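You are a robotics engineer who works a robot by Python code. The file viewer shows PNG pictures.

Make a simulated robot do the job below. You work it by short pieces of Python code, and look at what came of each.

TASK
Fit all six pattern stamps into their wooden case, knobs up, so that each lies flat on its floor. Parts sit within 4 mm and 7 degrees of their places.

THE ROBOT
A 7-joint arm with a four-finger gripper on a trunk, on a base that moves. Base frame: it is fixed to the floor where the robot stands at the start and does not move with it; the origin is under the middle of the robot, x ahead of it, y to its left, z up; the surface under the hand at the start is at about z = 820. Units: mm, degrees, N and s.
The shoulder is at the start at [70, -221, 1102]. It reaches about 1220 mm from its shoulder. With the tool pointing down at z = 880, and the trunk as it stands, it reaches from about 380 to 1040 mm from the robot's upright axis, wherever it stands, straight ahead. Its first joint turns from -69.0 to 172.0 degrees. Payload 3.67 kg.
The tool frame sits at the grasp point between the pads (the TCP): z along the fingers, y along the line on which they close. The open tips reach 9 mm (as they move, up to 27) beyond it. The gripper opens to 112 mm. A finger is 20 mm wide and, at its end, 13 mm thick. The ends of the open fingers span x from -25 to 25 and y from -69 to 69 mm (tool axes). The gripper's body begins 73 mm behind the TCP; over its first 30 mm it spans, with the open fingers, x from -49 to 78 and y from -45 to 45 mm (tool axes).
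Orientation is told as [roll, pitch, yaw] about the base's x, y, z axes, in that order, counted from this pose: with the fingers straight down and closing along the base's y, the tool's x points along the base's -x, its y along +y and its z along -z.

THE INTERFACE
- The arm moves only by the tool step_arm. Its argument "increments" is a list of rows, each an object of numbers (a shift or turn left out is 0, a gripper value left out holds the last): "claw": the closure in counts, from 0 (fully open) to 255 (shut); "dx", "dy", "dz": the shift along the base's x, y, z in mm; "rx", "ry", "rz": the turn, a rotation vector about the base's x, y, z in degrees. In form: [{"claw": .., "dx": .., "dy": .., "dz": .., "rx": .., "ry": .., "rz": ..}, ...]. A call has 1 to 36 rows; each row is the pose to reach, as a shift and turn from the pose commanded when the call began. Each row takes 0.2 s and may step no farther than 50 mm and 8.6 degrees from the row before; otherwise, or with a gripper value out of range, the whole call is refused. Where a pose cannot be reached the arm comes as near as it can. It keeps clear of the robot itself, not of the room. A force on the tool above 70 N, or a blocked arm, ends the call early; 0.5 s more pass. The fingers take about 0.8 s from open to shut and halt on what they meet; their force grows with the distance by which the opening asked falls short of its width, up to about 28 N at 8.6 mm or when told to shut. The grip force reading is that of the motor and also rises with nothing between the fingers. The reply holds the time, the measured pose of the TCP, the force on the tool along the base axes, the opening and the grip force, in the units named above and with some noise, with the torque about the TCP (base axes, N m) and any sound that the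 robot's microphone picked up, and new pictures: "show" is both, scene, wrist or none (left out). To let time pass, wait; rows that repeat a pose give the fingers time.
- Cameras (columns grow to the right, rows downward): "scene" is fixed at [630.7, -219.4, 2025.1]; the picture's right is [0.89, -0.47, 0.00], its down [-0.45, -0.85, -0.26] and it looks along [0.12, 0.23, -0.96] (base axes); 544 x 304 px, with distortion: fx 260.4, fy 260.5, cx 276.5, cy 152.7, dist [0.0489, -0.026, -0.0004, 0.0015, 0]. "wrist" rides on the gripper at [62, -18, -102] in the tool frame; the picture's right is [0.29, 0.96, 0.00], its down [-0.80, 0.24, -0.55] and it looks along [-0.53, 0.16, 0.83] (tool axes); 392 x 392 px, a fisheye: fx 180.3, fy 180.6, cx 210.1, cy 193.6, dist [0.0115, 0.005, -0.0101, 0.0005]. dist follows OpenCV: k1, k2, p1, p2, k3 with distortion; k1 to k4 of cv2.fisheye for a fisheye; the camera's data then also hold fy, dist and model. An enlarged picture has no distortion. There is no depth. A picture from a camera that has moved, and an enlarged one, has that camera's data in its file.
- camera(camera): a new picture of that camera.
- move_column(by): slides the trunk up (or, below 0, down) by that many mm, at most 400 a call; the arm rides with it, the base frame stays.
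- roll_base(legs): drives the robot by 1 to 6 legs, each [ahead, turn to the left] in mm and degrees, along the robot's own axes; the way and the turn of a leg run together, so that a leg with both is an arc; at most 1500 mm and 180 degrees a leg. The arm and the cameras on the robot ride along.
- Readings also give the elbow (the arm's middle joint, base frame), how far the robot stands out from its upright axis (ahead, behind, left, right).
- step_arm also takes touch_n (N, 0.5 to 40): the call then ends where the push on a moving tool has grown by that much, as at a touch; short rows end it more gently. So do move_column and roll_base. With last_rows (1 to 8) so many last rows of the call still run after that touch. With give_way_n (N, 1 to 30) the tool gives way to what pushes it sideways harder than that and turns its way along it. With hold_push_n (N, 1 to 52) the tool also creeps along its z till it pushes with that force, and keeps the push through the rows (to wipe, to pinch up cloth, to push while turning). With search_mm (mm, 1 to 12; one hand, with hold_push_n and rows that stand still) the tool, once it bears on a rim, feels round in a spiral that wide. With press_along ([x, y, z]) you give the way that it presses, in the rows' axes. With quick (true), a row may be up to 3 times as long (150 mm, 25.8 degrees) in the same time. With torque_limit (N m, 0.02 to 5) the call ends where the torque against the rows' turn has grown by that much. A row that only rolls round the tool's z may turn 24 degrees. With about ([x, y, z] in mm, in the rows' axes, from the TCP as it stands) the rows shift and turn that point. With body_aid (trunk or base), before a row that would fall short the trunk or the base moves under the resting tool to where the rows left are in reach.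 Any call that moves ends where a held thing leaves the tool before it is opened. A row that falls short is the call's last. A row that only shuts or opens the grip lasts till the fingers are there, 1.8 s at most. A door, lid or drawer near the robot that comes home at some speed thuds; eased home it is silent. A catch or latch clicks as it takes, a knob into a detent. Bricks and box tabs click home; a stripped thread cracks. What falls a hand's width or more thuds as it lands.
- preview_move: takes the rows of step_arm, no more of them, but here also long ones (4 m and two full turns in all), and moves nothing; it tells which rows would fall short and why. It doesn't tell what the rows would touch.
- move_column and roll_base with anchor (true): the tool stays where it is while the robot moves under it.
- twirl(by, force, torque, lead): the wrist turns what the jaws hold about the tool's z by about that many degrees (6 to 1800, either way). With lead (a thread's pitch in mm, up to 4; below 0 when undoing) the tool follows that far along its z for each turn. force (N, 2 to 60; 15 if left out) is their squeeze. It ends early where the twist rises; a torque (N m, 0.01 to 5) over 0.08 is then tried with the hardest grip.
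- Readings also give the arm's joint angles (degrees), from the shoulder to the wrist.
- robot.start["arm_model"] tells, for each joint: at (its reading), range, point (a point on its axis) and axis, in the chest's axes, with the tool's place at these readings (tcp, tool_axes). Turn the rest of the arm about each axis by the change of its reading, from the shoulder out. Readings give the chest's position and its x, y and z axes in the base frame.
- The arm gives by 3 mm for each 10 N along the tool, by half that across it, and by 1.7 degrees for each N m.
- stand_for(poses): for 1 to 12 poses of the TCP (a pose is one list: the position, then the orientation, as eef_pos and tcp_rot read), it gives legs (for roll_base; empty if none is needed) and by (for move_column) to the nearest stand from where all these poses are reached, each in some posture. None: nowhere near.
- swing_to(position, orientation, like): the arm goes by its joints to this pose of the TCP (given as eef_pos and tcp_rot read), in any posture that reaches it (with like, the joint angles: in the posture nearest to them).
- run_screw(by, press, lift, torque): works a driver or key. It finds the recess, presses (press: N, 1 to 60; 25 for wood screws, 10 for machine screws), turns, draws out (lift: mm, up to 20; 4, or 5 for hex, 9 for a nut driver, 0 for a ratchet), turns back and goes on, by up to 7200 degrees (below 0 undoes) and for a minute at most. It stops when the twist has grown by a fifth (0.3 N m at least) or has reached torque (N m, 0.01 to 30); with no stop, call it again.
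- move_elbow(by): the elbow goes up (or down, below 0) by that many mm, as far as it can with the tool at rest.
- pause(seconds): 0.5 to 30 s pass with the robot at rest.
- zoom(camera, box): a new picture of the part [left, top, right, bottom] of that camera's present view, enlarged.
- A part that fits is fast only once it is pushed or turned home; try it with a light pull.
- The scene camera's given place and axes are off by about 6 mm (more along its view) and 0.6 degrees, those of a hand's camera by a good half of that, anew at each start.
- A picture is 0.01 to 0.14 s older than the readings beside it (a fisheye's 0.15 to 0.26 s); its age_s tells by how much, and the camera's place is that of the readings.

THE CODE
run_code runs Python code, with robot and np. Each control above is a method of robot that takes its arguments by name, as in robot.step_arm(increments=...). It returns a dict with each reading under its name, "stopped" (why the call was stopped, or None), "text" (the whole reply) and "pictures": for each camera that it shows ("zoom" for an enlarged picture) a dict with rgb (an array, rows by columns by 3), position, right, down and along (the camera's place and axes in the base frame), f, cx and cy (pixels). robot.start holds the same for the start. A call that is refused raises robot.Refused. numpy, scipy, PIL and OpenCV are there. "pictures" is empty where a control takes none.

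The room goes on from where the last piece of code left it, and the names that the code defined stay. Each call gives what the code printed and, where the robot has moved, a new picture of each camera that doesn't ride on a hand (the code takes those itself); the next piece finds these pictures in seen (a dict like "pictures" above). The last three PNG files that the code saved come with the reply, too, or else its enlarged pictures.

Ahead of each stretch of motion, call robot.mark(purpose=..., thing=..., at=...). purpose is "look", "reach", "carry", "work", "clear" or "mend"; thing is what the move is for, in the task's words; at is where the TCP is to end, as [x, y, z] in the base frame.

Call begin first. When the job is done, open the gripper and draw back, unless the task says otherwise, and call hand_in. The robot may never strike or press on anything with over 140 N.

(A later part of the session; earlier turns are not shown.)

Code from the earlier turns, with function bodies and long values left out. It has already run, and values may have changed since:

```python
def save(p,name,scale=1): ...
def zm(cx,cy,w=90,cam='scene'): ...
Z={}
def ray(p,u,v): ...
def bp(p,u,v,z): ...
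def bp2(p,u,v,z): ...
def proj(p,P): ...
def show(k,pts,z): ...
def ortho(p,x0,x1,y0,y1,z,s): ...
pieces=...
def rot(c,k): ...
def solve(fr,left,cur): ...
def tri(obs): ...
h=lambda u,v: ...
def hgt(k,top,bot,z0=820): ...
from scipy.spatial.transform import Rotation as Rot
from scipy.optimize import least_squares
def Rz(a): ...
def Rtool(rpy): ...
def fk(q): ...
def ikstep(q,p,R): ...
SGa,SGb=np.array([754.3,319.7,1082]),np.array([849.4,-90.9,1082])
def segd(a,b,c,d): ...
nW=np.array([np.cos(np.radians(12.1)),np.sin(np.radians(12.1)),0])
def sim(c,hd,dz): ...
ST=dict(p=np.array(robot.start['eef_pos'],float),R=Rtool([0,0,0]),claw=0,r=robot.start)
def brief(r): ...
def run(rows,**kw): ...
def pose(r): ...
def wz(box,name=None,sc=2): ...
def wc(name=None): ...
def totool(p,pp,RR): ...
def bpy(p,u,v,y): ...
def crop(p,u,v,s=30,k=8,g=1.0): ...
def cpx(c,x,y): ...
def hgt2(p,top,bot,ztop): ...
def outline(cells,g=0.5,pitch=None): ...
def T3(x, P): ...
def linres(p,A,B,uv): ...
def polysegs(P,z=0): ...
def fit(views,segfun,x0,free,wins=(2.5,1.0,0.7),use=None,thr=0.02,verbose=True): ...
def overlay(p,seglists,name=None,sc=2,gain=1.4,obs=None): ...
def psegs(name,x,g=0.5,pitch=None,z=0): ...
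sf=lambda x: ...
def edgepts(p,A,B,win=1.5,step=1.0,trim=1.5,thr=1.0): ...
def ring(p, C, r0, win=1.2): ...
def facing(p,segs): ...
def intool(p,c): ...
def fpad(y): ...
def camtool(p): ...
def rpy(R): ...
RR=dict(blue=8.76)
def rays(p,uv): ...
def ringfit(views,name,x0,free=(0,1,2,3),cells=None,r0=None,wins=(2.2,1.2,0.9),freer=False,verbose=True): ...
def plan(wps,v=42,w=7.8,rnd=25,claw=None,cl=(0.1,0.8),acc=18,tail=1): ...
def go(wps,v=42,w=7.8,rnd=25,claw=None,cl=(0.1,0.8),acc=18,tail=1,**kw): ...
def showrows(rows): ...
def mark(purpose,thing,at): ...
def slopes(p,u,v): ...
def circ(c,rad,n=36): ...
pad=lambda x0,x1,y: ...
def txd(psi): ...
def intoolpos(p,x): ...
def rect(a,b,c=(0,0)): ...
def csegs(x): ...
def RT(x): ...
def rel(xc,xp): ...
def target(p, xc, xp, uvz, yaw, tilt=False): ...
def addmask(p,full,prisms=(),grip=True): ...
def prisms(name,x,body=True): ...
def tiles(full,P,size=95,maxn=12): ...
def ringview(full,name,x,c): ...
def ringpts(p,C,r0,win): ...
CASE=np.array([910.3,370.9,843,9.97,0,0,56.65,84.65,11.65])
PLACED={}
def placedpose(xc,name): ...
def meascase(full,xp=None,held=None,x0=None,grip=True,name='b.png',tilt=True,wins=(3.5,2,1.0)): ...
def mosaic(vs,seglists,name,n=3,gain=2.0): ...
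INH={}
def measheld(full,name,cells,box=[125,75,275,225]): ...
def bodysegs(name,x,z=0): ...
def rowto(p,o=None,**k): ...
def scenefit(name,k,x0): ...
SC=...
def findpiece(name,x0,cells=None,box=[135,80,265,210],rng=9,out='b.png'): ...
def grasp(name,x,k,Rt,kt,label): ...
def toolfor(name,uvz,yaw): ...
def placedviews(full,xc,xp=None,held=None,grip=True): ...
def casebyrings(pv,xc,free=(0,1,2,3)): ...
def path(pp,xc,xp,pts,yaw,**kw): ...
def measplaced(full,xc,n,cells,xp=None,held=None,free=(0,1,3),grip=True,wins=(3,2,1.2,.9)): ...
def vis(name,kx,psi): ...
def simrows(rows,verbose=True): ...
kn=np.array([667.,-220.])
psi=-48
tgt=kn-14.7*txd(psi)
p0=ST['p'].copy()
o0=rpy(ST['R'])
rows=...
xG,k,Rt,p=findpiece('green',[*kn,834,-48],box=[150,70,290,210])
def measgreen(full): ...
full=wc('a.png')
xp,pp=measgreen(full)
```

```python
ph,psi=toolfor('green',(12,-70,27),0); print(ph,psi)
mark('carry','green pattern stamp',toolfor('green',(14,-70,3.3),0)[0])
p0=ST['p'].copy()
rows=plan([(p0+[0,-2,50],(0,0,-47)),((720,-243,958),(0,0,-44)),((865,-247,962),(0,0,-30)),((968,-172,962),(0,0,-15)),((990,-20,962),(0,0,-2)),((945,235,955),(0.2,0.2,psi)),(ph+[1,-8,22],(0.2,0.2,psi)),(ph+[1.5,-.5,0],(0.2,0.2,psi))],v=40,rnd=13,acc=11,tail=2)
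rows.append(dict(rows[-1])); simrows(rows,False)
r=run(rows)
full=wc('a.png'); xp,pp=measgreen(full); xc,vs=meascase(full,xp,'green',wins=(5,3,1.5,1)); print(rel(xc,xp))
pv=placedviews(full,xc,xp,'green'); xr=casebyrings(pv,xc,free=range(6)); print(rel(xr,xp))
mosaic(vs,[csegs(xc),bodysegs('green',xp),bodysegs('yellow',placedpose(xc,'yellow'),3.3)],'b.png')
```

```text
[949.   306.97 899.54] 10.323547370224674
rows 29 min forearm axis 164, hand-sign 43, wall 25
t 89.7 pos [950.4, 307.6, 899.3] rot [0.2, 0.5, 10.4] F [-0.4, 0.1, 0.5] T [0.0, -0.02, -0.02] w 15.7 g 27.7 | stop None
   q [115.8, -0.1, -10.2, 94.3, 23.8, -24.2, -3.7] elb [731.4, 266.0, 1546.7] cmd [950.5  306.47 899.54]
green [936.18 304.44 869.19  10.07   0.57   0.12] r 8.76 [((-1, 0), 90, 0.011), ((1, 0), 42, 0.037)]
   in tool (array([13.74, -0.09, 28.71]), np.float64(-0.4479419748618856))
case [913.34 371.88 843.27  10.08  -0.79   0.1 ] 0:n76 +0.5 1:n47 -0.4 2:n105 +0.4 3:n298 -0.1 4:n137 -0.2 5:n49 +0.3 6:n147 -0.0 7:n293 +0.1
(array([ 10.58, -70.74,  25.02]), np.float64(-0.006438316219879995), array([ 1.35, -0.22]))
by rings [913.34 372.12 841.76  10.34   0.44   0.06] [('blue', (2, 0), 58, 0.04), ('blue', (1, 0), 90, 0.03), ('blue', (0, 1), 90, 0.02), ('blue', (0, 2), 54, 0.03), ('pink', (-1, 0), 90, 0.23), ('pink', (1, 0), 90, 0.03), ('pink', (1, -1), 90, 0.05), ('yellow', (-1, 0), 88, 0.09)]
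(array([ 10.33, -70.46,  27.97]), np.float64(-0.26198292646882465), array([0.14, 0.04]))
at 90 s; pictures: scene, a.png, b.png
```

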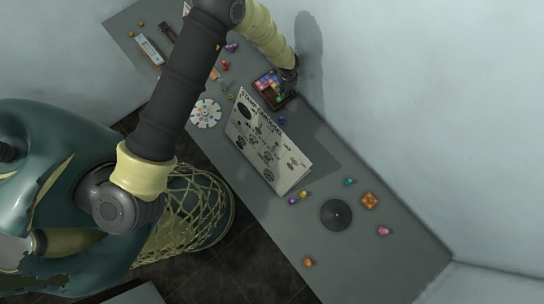

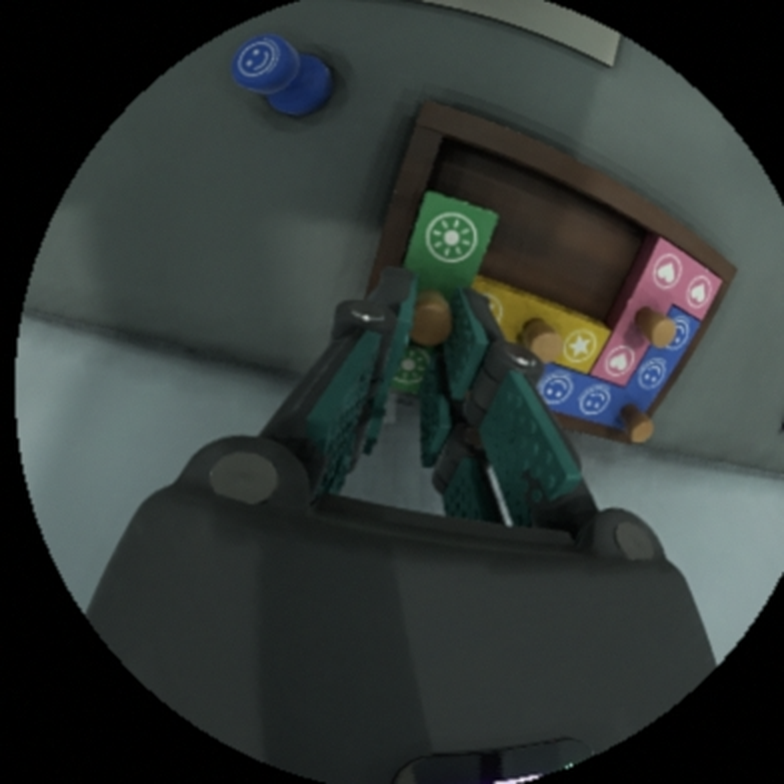

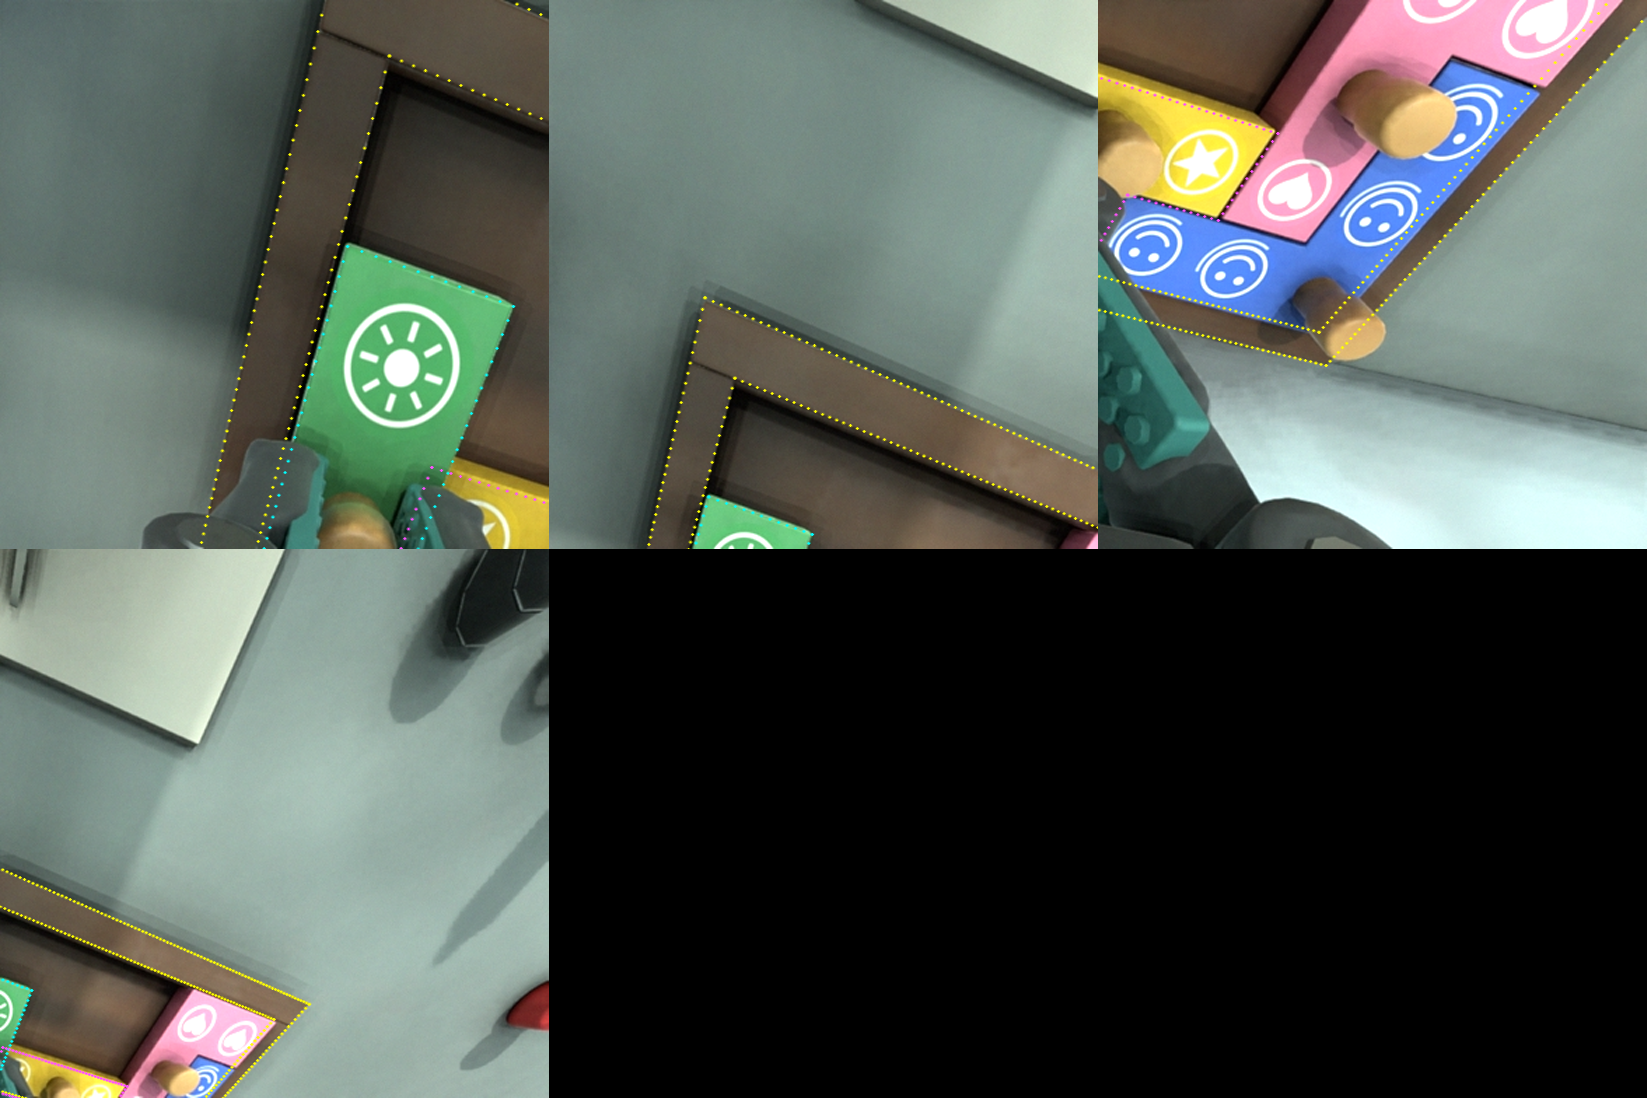

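```python
def measjoint(full,xp,held,x0=None,grip=True,verbose=True):
    x=np.array(CASE if x0 is None else x0,float)
    P=np.vstack([np.linspace(A,B,14) for A,B in csegs(x)[:8]]); vs=tiles(full,P)
    def masks(x):
        pr=(prisms(held,xp) if held else [])
        for n in PLACED:
            xx=placedpose(x,n); xx[2]+=3.3; pr+=prisms(n,xx,False)+[T3(xx,[(c[0]*28+a,c[1]*28+b,z) for a in(-13.8,13.8) for b in(-13.8,13.8) for z in(0,-3.3)]) for c in pieces[n]['cells']]
        for p in vs: addmask(p,full,pr,grip)
    masks(x); fc=facing(vs[0],csegs(x)); uo=[i for i in range(4,8) if not fc[i]]
    x,_=fit(vs,csegs,x,[0,1,2,3] if len(uo)==4 else [0,1,3],wins=(5,2.5),use=[uo]*len(vs),thr=.8,verbose=False)
    masks(x); pv=placedviews(full,x,xp,held,grip)
    def cen(xx,n,c): u,v,yw=PLACED[n]; return T3(xx[:6],np.array([u,v,3.35])+Rz(yw)@[c[0]*28,c[1]*28,0])
    for win in (1.8,.9):
        sg=csegs(x); eo=[(p,si,edgepts(p,*sg[si],win,thr=.6)) for p in vs for si in list(range(4))+uo]; eo=[o for o in eo if len(o[2])>6]
        ro=[(n,c,p,ringpts(p,cen(x,n,c),RR[n],win)) for n,c,p in pv]; ro=[o for o in ro if len(o[3])>=25]
        def f(y,split=False):
            xx=x.copy(); xx[:6]=y; nn=RT(xx)[:,2]; sg=csegs(xx); a=[];b=[]
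            for p,si,e in eo:
                A,B=sg[si]; d=rays(p,e[:,:2]); Q=p['position']+d*(((A-p['position'])@nn)/(d@nn))[:,None]; a.append(np.cross(Q-A,(B-A)/np.linalg.norm(B-A))@nn)
            for n,c,p,uv in ro:
                C=cen(xx,n,c); d=rays(p,uv); Q=p['position']+d*(((C-p['position'])@nn)/(d@nn))[:,None]; b.append(np.linalg.norm(Q-C,axis=1)-RR[n])
            return (a,b) if split else np.concatenate(a+b)
        s=least_squares(f,x[:6],loss='cauchy',f_scale=.2); x[:6]=s.x
    a,b=f(s.x,True); R_={}
    for (p,si,e),v in zip(eo,a): R_.setdefault(si,[]).extend(v)
    if verbose: print('case',x[:6],'| mm',' '.join('%d:n%d %+.2f'%(k,len(v),np.median(v)) for k,v in sorted(R_.items())),'| rings',' '.join('%s%.2f'%(o[0][0],np.median(abs(v))) for o,v in zip(ro,b)))
    return x,vs
xc,vs=measjoint(full,xp,'green',xr); print(rel(xc,xp)); CASE[:6]=xc[:6]
pg,og=target(pp,xc,xp,(11.5,-70.1,20.3),0)
r=go([(pg,og)],v=4,w=1,acc=3,tail=1)
full=wc('a.png'); xp,pp=measgreen(full); xc,vs=measjoint(full,xp,'green'); print(rel(xc,xp))
mosaic(vs,[csegs(xc),bodysegs('green',xp),bodysegs('yellow',placedpose(xc,'yellow'),3.3)],'b.png')
```

```text
case [913.15 371.79 842.59  10.07  -0.26  -0.11] | mm 0:n50 -0.33 3:n234 -0.00 4:n134 +0.07 5:n49 -0.11 6:n145 -0.04 7:n283 -0.00 | rings b0.19 b0.28 b0.20 b0.11 p0.19 p0.05 p0.04 y0.20
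(array([ 10.92, -70.47,  26.24]), np.float64(0.0019509980509099239), array([0.86, 0.08]))
t 90.7 pos [949.7, 308.2, 892.6] rot [0.2, 0.5, 10.4] F [0.4, 0.9, -0.1] T [0.01, 0.0, 0.01] w 15.7 g 27.0 | stop None
   q [115.2, 0.0, -10.1, 93.9, 23.8, -23.9, -3.7] elb [734.5, 265.3, 1542.7] cmd [951.02 306.91 893.6 ]
green [936.08 303.37 862.69  10.09   0.75   0.15] r 8.76 [((-1, 0), 90, 0.007), ((1, 0), 40, 0.028)]
   in tool (array([13.75, -0.09, 28.73]), np.float64(-0.45266837276253824))
case [912.22 370.47 841.93  10.08  -0.12  -0.04] | mm 0:n50 -0.34 3:n237 -0.00 4:n131 +0.06 5:n50 -0.12 6:n145 -0.04 7:n287 -0.00 | rings b0.21 b0.30 b0.27 b0.10 p0.09 p0.07 p0.05 y0.17
(array([ 11.75, -70.29,  20.61]), np.float64(0.01180478184153962), array([0.89, 0.03]))
at 91 s; pictures: scene, a.png, b.png
```

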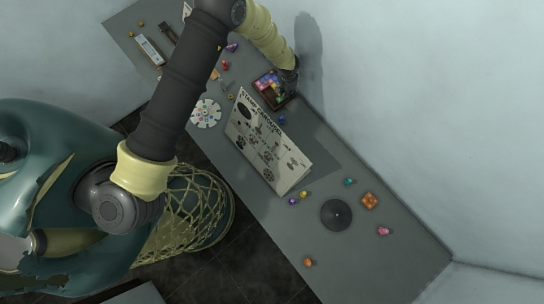

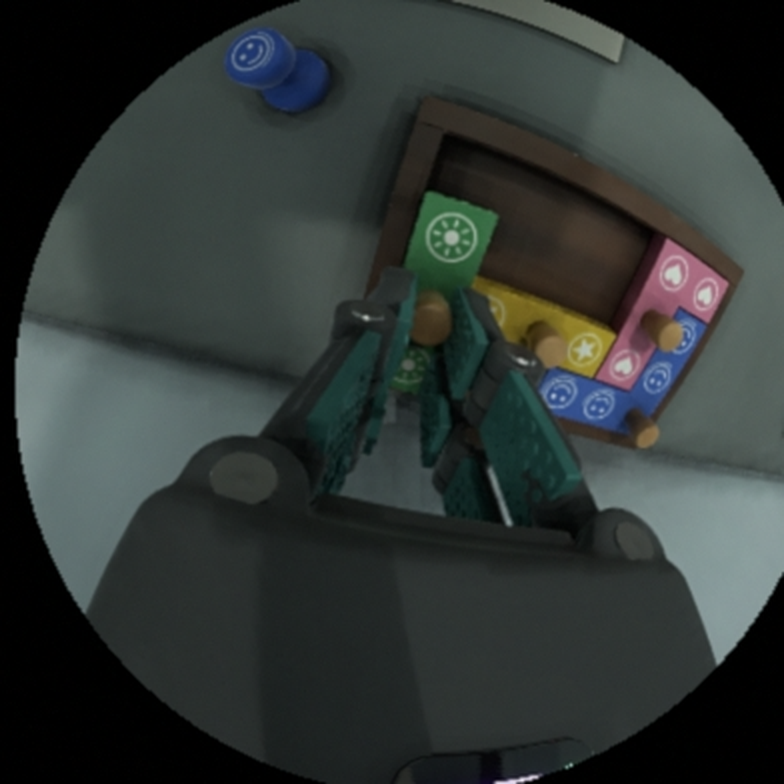

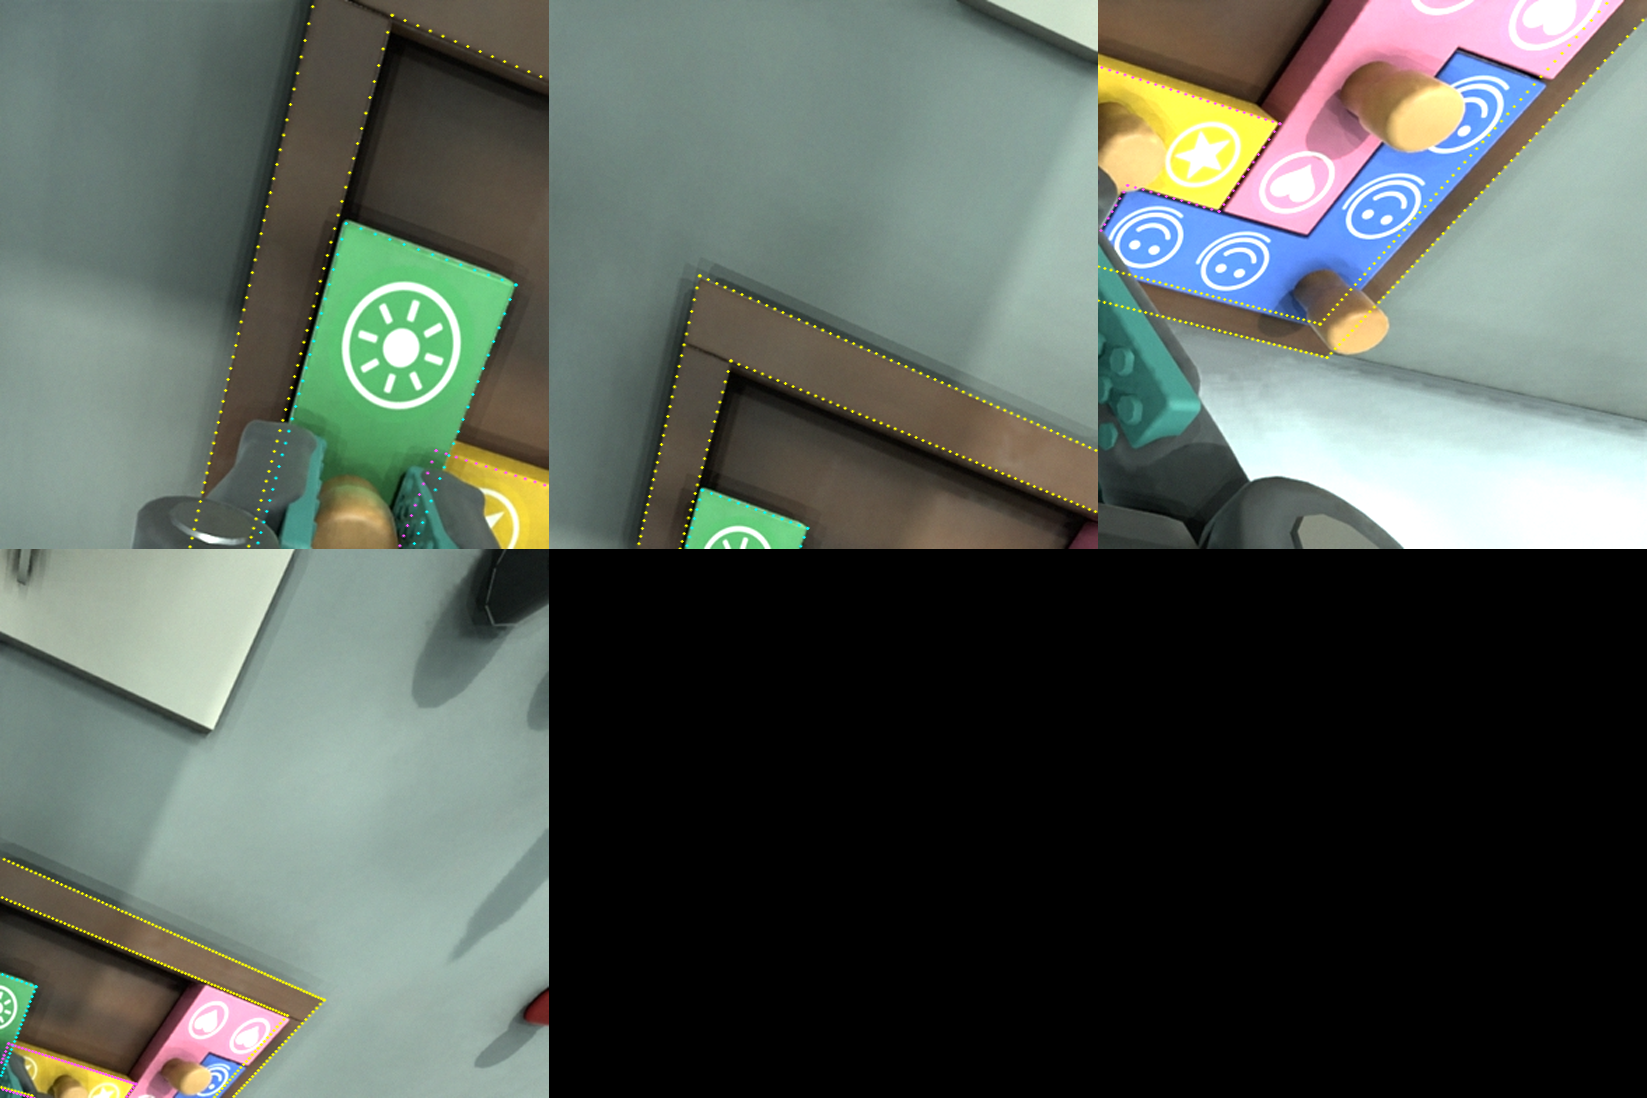

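```python
rows=path(pp,xc,xp,[(11.8,-70.15,12),(12,-70.15,7),(14.9,-70.3,4.2)],0,v=4,w=1,rnd=.7,acc=3); print(len(rows))
r=run(rows,touch_n=5)
full=wc('a.png'); xp,pp=measgreen(full); xc,vs=measjoint(full,xp,'green'); print(rel(xc,xp))
```

```text
7
t 92.3 pos [953.1, 308.6, 877.0] rot [0.2, 0.6, 10.3] F [-1.5, -0.9, -0.1] T [-0.03, 0.06, -0.05] w 15.7 g 27.7 | stop None
   q [113.4, 0.2, -9.9, 92.4, 23.8, -23.7, -3.5] elb [737.9, 266.3, 1524.8] cmd [954.13 307.41 877.19]
green [939.09 305.29 845.52   9.98   0.49   0.14] r 8.76 [((-1, 0), 90, 0.01), ((1, 0), 42, 0.034)]
   in tool (array([13.74, -0.08, 28.72]), np.float64(-0.4531764236390856))
case [912.4  371.23 841.7   10.08  -0.18  -0.04] | mm 0:n49 -0.26 3:n200 +0.01 4:n111 +0.14 5:n52 -0.16 6:n129 -0.05 7:n272 -0.11 | rings b0.29 b0.28 b0.18 b0.09 p0.10 p0.05 p0.03 y0.19
(array([ 14.74, -69.61,   3.59]), np.float64(-0.09924018651237192), array([0.69, 0.07]))
at 92 s; pictures: scene, a.png
```

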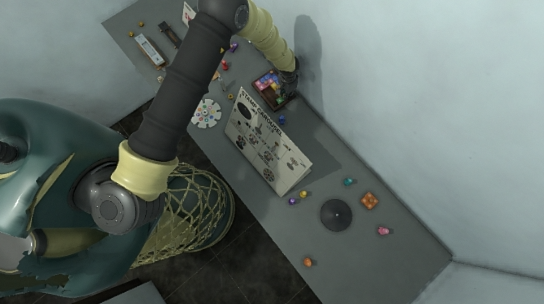

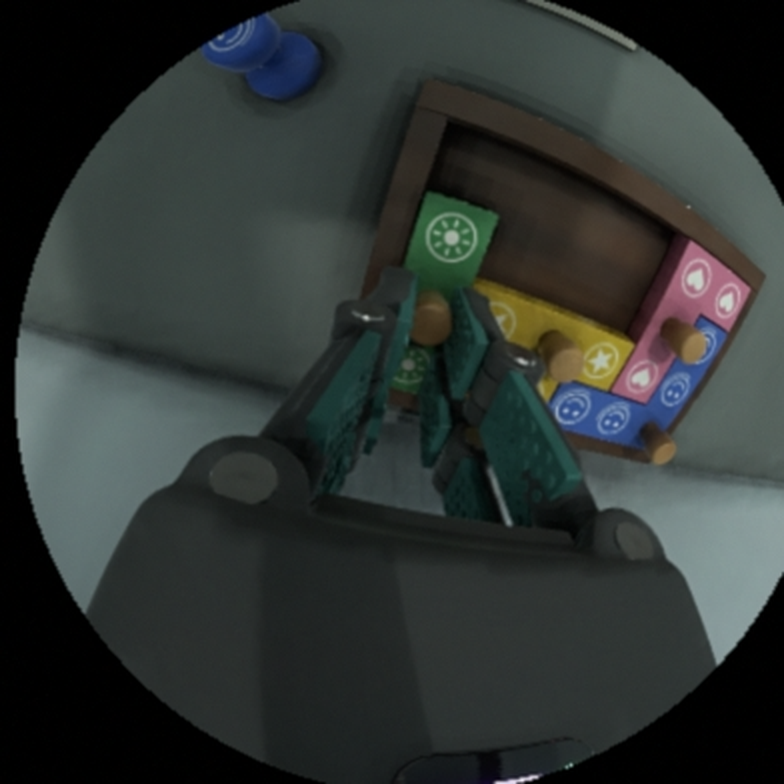

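```python
mark('clear','green pattern stamp',ST['p']+[0,0,36])
r=run([dict(claw=205,dz=.3),dict(claw=178,dz=1.8)])
full=wc(); xq,_=measgreen(full); xc,vs=measjoint(full,xq,'green'); print(rel(xc,xq))
u,y,_=rel(xc,xq); PLACED['green']=(u[0],u[1],y); CASE[:4]=xc[:4]; CASE[4:6]=[.2,.1]
kn=SC['purple'][:2]+[-8,3.5]; psi=122; tgt=kn-14.7*txd(psi); p0=ST['p'].copy(); o0=rpy(ST['R'])
rows=plan([(p0+[0,0,38],o0),((915,390,945),(0,0,25)),((850,600,945),(0,0,98)),((tgt[0]+5,tgt[1]-10,928),(0,0,psi-3)),((tgt[0]+1.5,tgt[1]-1,899),(0,0,psi))],v=45,rnd=12,acc=14,tail=2,w=8.2)
rows.append(dict(rows[-1])); simrows(rows)
for u,v in [(172,104),(313,8)]: print('smile foot',bp2(Z['yp'],u,v,820))
a=bp2(Z['yp'],172,104,820); b=bp2(Z['yp'],313,8,820)
sm=zm(200,25); save(sm,'c.png',2)
```

```text
t 94.0 pos [952.8, 309.5, 879.4] rot [0.2, 0.6, 10.3] F [0.7, -0.2, -0.9] T [0.02, -0.02, 0.0] w 33.4 g 0.1 | stop None
   q [113.7, 0.2, -9.9, 92.5, 23.7, -23.9, -3.5] elb [737.2, 265.4, 1530.0] cmd [954.13 307.41 878.99]
green [939.86 304.82 844.61   9.9   -0.21   0.01] r 8.76 [((-1, 0), 90, 0.01), ((1, 0), 90, 0.023)]
   in tool (array([13.98, -0.06, 32.64]), np.float64(-0.44922290327799885))
case [913.28 370.57 842.18  10.04  -0.2    0.05] | mm 0:n53 -0.29 3:n203 +0.01 4:n109 +0.11 5:n53 -0.12 6:n131 -0.04 7:n273 -0.03 | rings b0.24 b0.25 b0.23 b0.08 p0.09 p0.05 p0.02 y0.20
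(array([ 14.71, -69.38,   2.24]), np.float64(-0.138892999873907), array([-0.02, -0.04]))
0 [954. 307. 886.] yaw 10 [114.   0. -10.  93.  24. -23.  -4.] arm 183 hand 110 wall 21 e0.000
3 [928. 363. 936.] yaw 20 [119.  -4.  -8.  95.  21. -26.  -6.] arm 193 hand 98 wall 31 e0.000
6 [899. 441. 945.] yaw 43 [119.  -8.  -3.  92.  14. -28. -16.] arm 205 hand 109 wall 32 e0.000
9 [878. 508. 945.] yaw 66 [118. -10.   2.  88.   6. -30. -28.] arm 235 hand 142 wall 38 e0.000
12 [858. 575. 945.] yaw 89 [116. -12.   7.  82.  -2. -34. -41.] arm 273 hand 184 wall 55 e0.000
15 [834. 662. 933.] yaw 113 [111. -14.  12.  71. -10. -40. -54.] arm 312 hand 258 wall 57 e0.000
18 [823. 697. 903.] yaw 122 [106. -16.  13.  65. -13. -42. -60.] arm 309 hand 292 wall 49 e0.000
21 [823. 698. 899.] yaw 122 [106. -16.  13.  64. -13. -42. -60.] arm 308 hand 293 wall 49 e0.000
rows 22 min forearm axis 183, hand-sign 96, wall 21
smile foot [720.01 770.72 820.  ]
smile foot [795.91 787.28 820.  ]
Traceback (most recent call last):
  File "code57", line 11, in <module>
    sm=zm(200,25); save(sm,'c.png',2)
  File "code2", line 4, in zm
    r=robot.zoom(camera=cam,box=[cx-w/2,cy-h/2,cx+w/2,cy+h/2]); return r['pictures']['zoom']
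Refused: -0.14705882352941302 is not a number from 0 to 304
at 94 s; pictures: scene, 301_zoom.png, 302_zoom.png, 303_zoom.png
```

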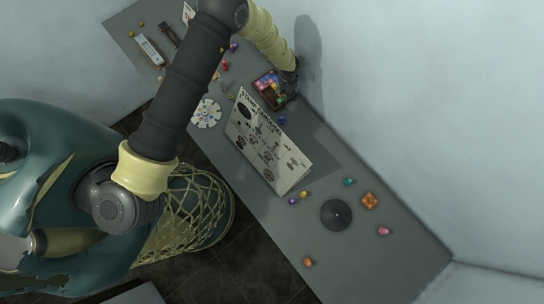

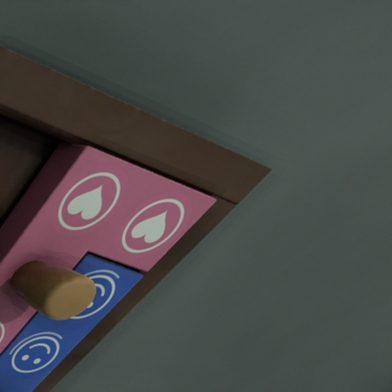

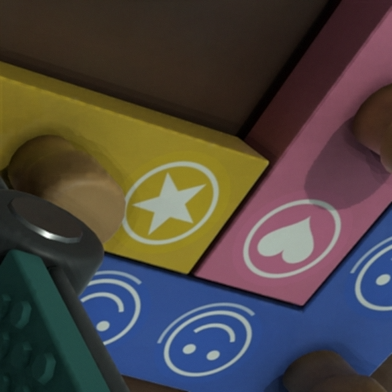

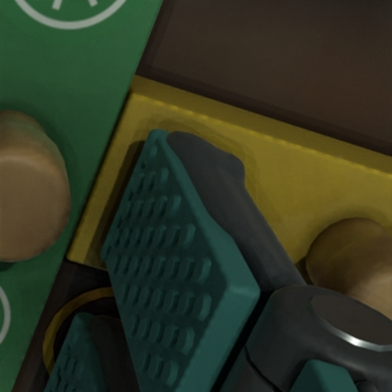

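```python
mark('reach','purple pattern stamp',[*tgt,864])
r=run(rows)
xV,k,Rt,p=findpiece('purple',[*kn,834,32],box=[135,70,285,220])
```

```text
t 98.6 pos [819.5, 699.4, 900.7] rot [0.0, 0.3, 122.2] F [0.0, -0.3, 0.8] T [0.0, -0.01, 0.0] w 33.4 g 0.1 | stop None
   q [106.2, -16.0, 13.3, 64.6, -13.0, -41.9, -60.3] elb [646.9, 397.2, 1455.1] cmd [822.93 697.82 899.  ]
purple [831.48 685.85 832.59  32.03   0.     0.  ] r 8.76 [((1, 0), 58, 0.017), ((0, 1), 90, 0.03)]
score 19.9 knob in tool [15.22 -1.37 64.73] tool yaw 122.23
at 99 s; pictures: scene, a.png, b.png
```

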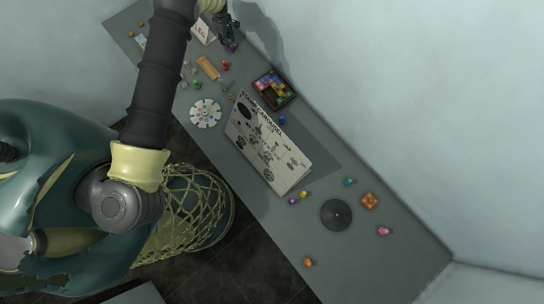

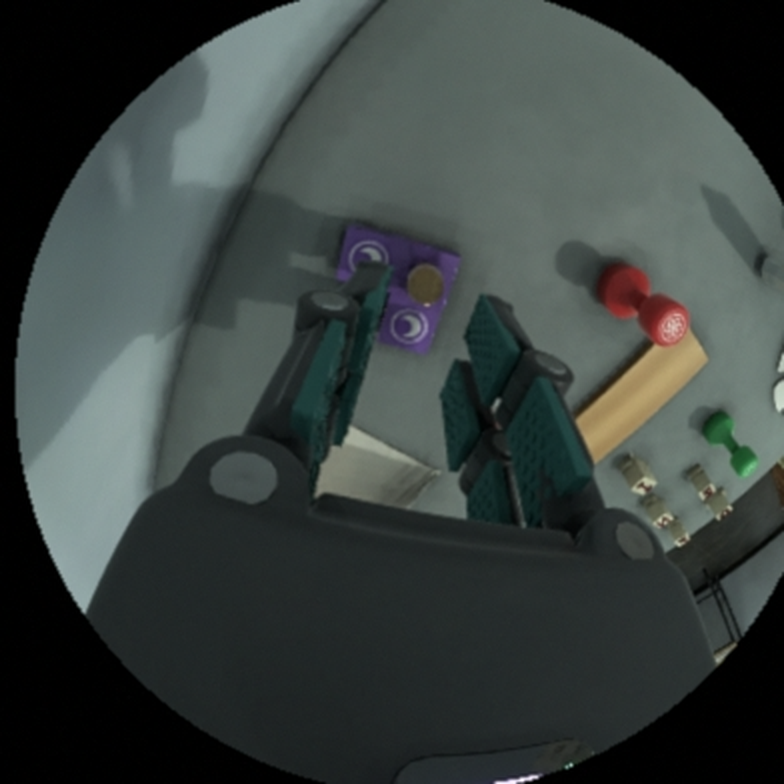

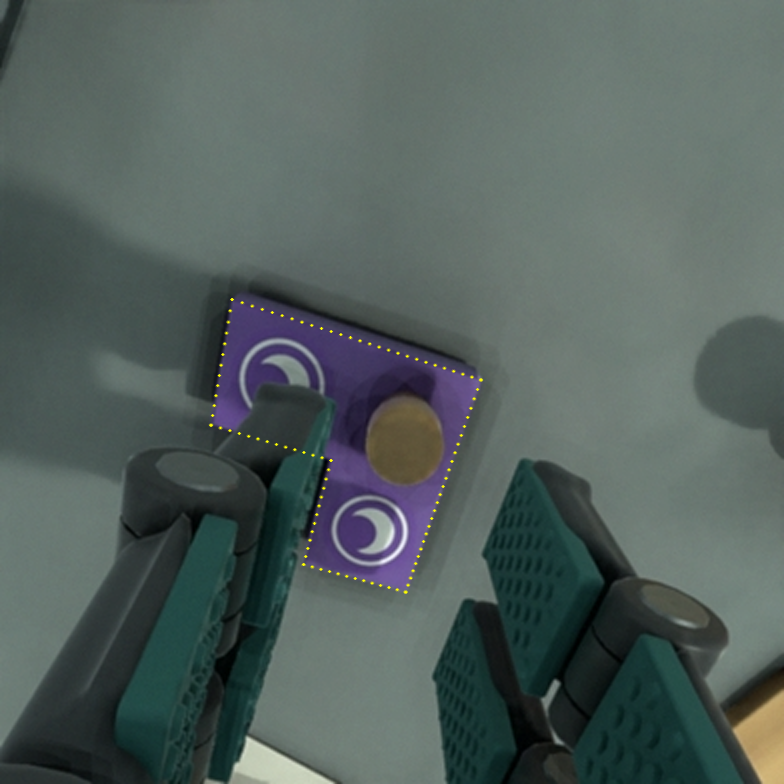

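```python
r=grasp('purple',xV,k,Rt,(14.7,-.2,30.5),'purple pattern stamp')
def measfree(name,box):
    p=wz(box); pt,Rt=camtool(p); k,dy=INH[name]; x=np.r_[pt+Rt@k,rpy(Rt)[2]+dy,0,0]
    x=ringfit([p],name,x,wins=(2.2,1.2,.8),verbose=False); x=ringfit([p],name,x,free=range(6),wins=(.7,))
    INH[name]=(Rt.T@(x[:3]-pt),x[3]-rpy(Rt)[2]); print('   in tool',INH[name]); return x,p
full=wc('a.png'); xp,pp=measfree('purple',[150,110,250,210]); overlay(pp,[bodysegs('purple',xp)],'b.png',gain=2.0);
```

```text
t 100.8 pos [822.3, 698.5, 864.6] rot [0.1, 0.2, 122.2] F [0.2, 0.1, -0.9] T [-0.01, 0.01, -0.01] w 16.0 g 27.6 | stop None
   q [102.5, -16.2, 12.4, 61.8, -13.5, -41.3, -60.3] elb [651.7, 400.1, 1423.7] cmd [824.25 697.85 864.77]
purple [832.1  687.56 833.72  32.24  -0.68   0.1 ] r 8.76 [((1, 0), 50, 0.009), ((0, 1), 38, 0.014)]
   in tool (array([14.15, -0.13, 29.06]), np.float64(-89.98751379245238))
at 101 s; pictures: scene, a.png, b.png
```

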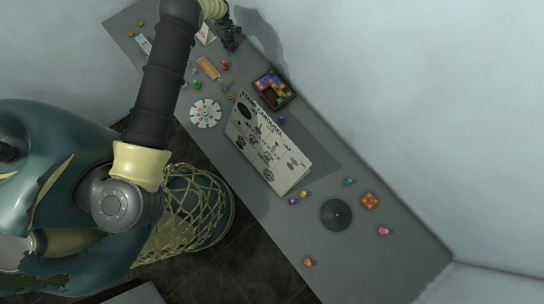

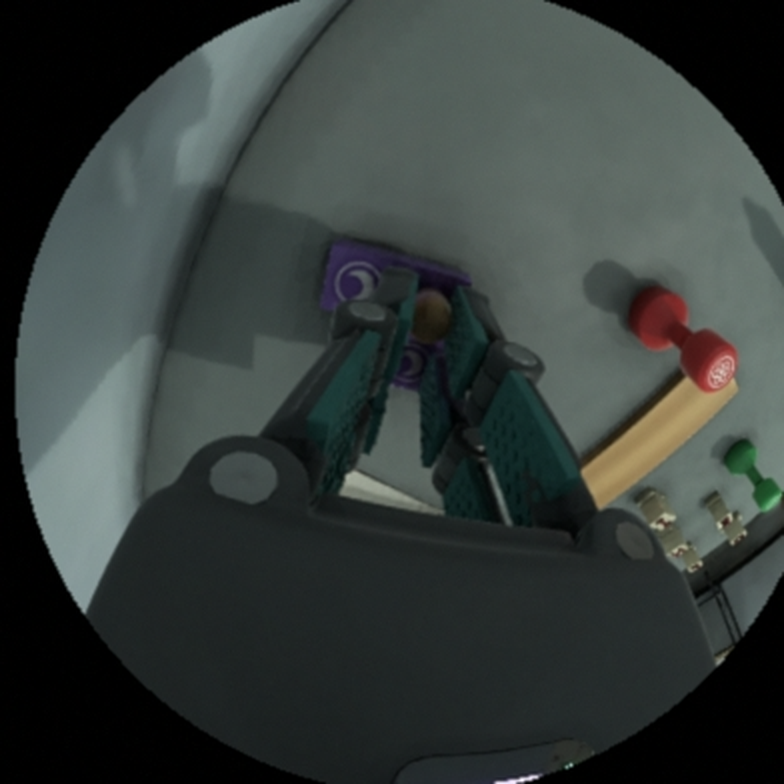

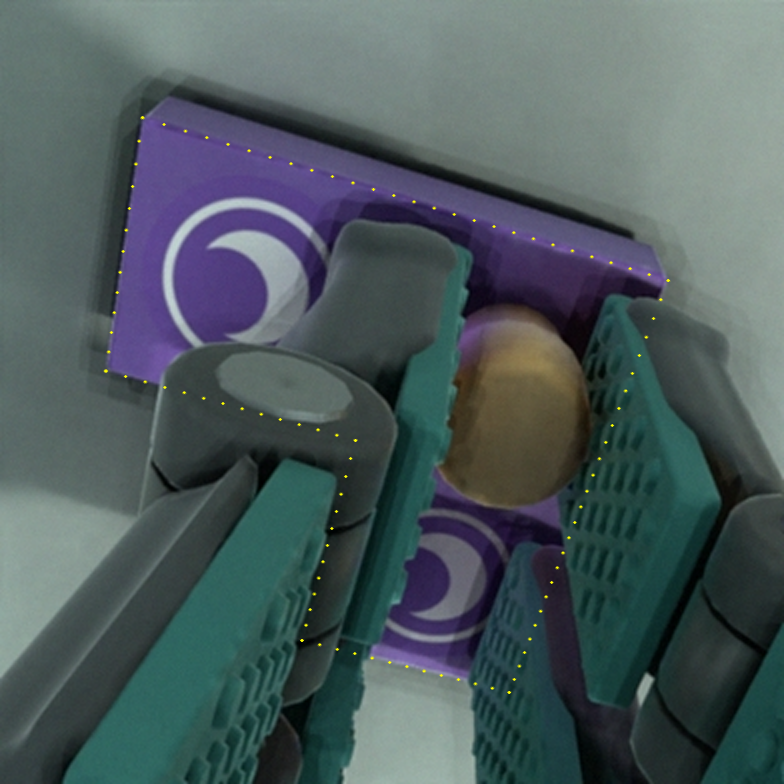

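```python
ph,psi=toolfor('purple',(-41.6,-38.5,25),-90); print(ph,psi)
mark('carry','purple pattern stamp',toolfor('purple',(-42,-42,3.3),-90)[0])
p0=ST['p'].copy()
rows=plan([(p0+[2,-4,46],(0,0,120)),((845,610,940),(0,0,96)),((886,380,938),(0.1,0.1,psi+14)),(ph+[1,2,24],(0.1,0.1,psi+1)),(ph+[2,-1,0],(0.1,0.1,psi))],v=38,w=7.6,rnd=11,acc=11,tail=2)
rows.append(dict(rows[-1])); simrows(rows,False)
r=run(rows)
full=wc('a.png'); xp,pp=measfree('purple',[150,110,250,210]); xc,vs=measjoint(full,xp,'purple'); print(rel(xc,xp))
mosaic(vs,[csegs(xc),bodysegs('purple',xp)]+[bodysegs(n,placedpose(xc,n),3.3) for n in('green','yellow','pink')],'b.png')
```

```text
[892.94 327.99 896.24] 10.026023546031581
rows 23 min forearm axis 142, hand-sign 57, wall 48
t 105.6 pos [894.3, 327.1, 895.3] rot [0.0, 0.3, 10.5] F [-0.5, 0.1, 0.3] T [-0.01, -0.01, 0.01] w 16.0 g 27.1 | stop None
   q [117.5, -2.7, -7.2, 100.4, 24.1, -19.3, -1.1] elb [714.3, 283.1, 1560.3] cmd [894.94 326.99 896.24]
purple [879.87 323.88 865.45 -79.54   0.14   0.72] r 8.76 [((1, 0), 50, 0.006), ((0, 1), 32, 0.017)]
   in tool (array([14.13, -0.13, 29.12]), np.float64(-89.97852488524094))
case [839.05 357.11 841.18  10.06   1.41   0.51] | mm 0:n27 -0.01 4:n119 +0.02 5:n48 +0.07 6:n56 -0.01 | rings 
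(array([ 34.28, -39.21,  25.45]), np.float64(-89.59724919476824), array([-1.21,  0.42]))
at 106 s; pictures: scene, a.png, b.png
```

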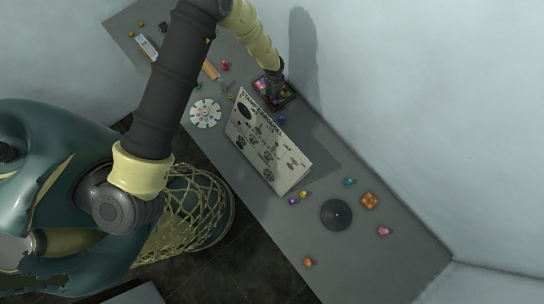

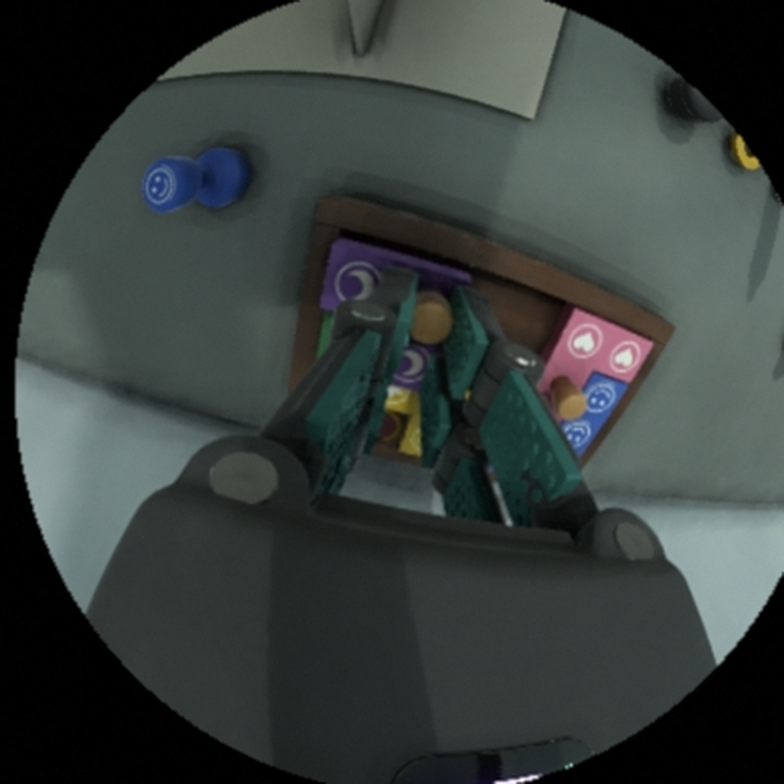

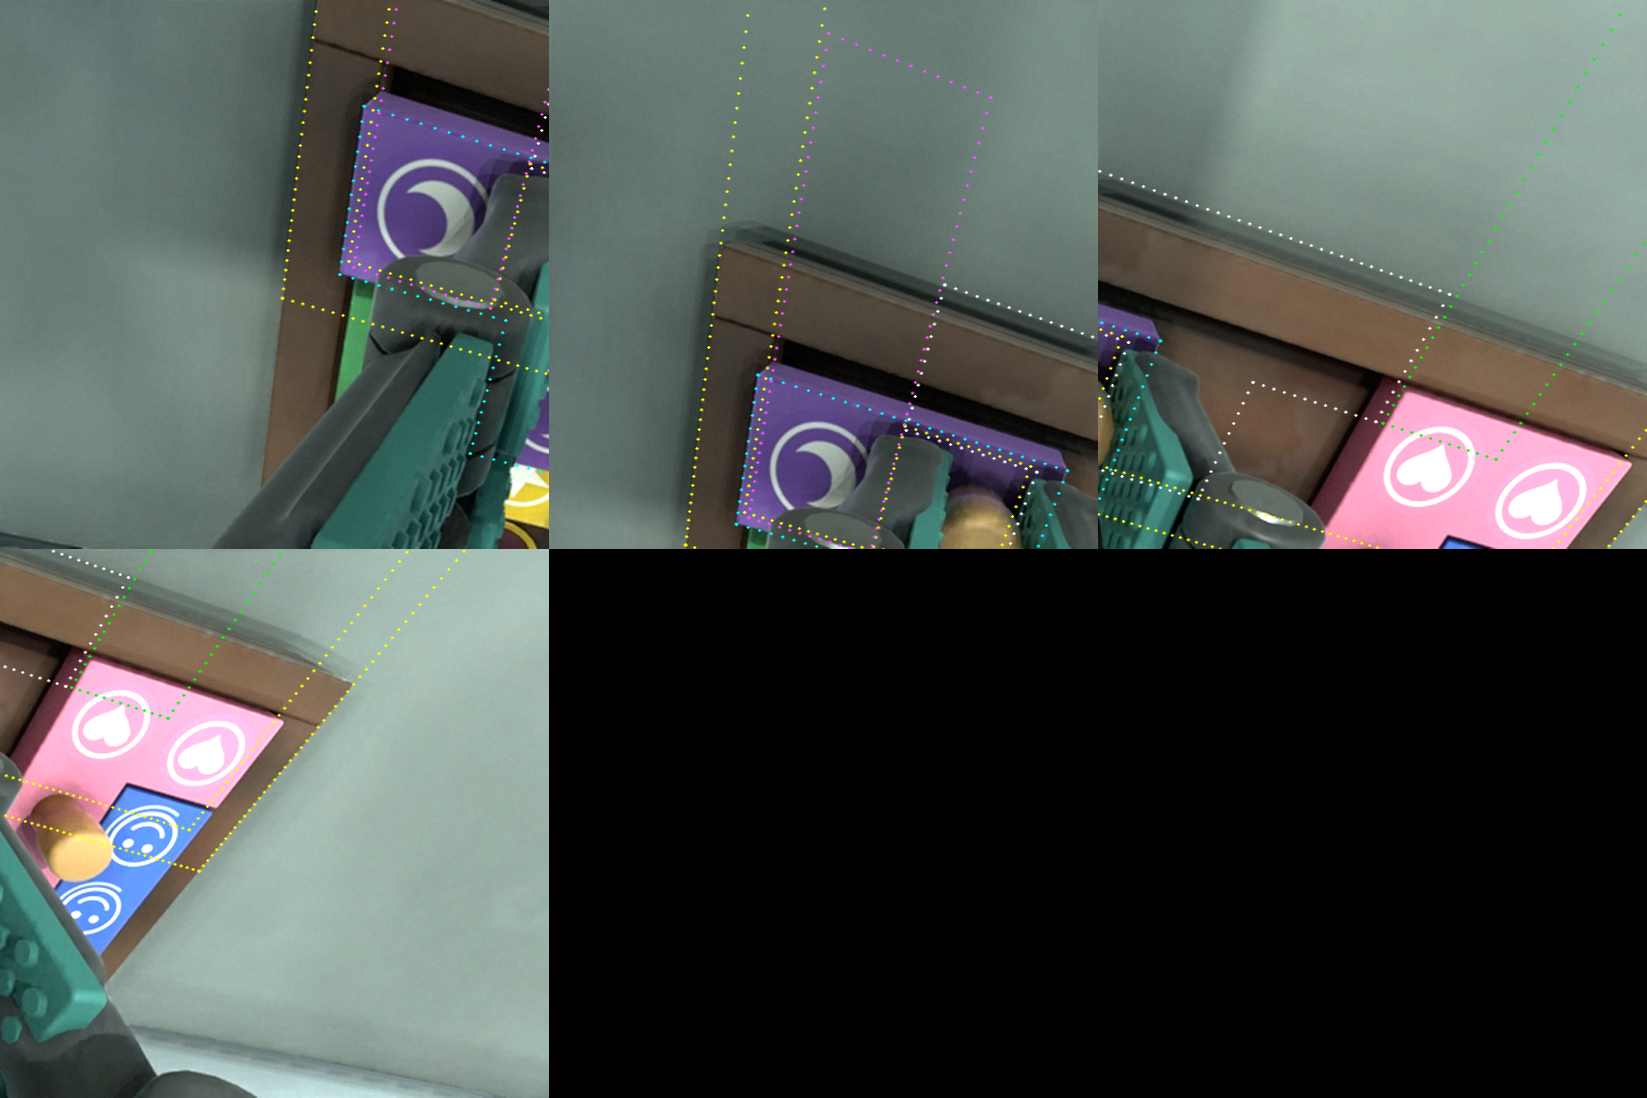

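```python
def measjoint(full,xp,held,x0=None,grip=True,verbose=True,init=(3,4,6)):
    x=np.array(CASE if x0 is None else x0,float)
    P=np.vstack([np.linspace(A,B,14) for A,B in csegs(x)[:8]]); vs=tiles(full,P)
    def masks(x):
        pr=(prisms(held,xp) if held else [])
        for n in PLACED:
            xx=placedpose(x,n); xx[2]+=3.3; pr+=prisms(n,xx,False)+[T3(xx,[(c[0]*28+a,c[1]*28+b,z) for a in(-13.8,13.8) for b in(-13.8,13.8) for z in(0,-3.3)]) for c in pieces[n]['cells']]
        for p in vs: addmask(p,full,pr,grip)
    fc=facing(vs[0],csegs(x)); uo=[i for i in range(4,8) if not fc[i]]
    for p in vs: addmask(p,full,prisms(held,xp) if held else [],grip)
    x,_=fit(vs,csegs,x,[0,1,2,3],wins=(3.5,2),use=[init]*len(vs),thr=.8,verbose=False)
    masks(x); pv=placedviews(full,x,xp,held,grip)
    def cen(xx,n,c): u,v,yw=PLACED[n]; return T3(xx[:6],np.array([u,v,3.35])+Rz(yw)@[c[0]*28,c[1]*28,0])
    for win in (1.8,.9):
        sg=csegs(x); eo=[(p,si,edgepts(p,*sg[si],win,thr=.6)) for p in vs for si in list(range(4))+uo]; eo=[o for o in eo if len(o[2])>6]
        ro=[(n,c,p,ringpts(p,cen(x,n,c),RR[n],win)) for n,c,p in pv]; ro=[o for o in ro if len(o[3])>=25]
        def f(y,split=False):
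            xx=x.copy(); xx[:6]=y; nn=RT(xx)[:,2]; sg=csegs(xx); a=[];b=[]
            for p,si,e in eo:
                A,B=sg[si]; d=rays(p,e[:,:2]); Q=p['position']+d*(((A-p['position'])@nn)/(d@nn))[:,None]; a.append(np.cross(Q-A,(B-A)/np.linalg.norm(B-A))@nn)
            for n,c,p,uv in ro:
                C=cen(xx,n,c); d=rays(p,uv); Q=p['position']+d*(((C-p['position'])@nn)/(d@nn))[:,None]; b.append(np.linalg.norm(Q-C,axis=1)-RR[n])
            return (a,b) if split else np.concatenate(a+b+[(y[4:6]-[.3,.2])*3])
        s=least_squares(f,x[:6],loss='cauchy',f_scale=.2); x[:6]=s.x
    a,b=f(s.x,True); R_={}
    for (p,si,e),v in zip(eo,a): R_.setdefault(si,[]).extend(v)
    if verbose: print('case',x[:6],'| mm',' '.join('%d:n%d %+.2f'%(k,len(v),np.median(v)) for k,v in sorted(R_.items())),'| rings',' '.join('%s%.2f'%(o[0][0],np.median(abs(v))) for o,v in zip(ro,b)))
    return x,vs
xc,vs=measjoint(full,xp,'purple'); print(rel(xc,xp))
mosaic(vs,[csegs(xc),bodysegs('purple',xp)]+[bodysegs(n,placedpose(xc,n),3.3) for n in('green','yellow','pink')],'b.png')
```

```text
case [913.21 371.29 842.29  10.08  -0.06   0.26] | mm 3:n288 +0.01 4:n142 -0.00 6:n111 -0.06 | rings b0.20 b0.29 p0.05 p0.04
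(array([-41.23, -40.85,  22.97]), np.float64(-89.61330345939828), array([0.28, 0.42]))
at 106 s; pictures: b.png
```

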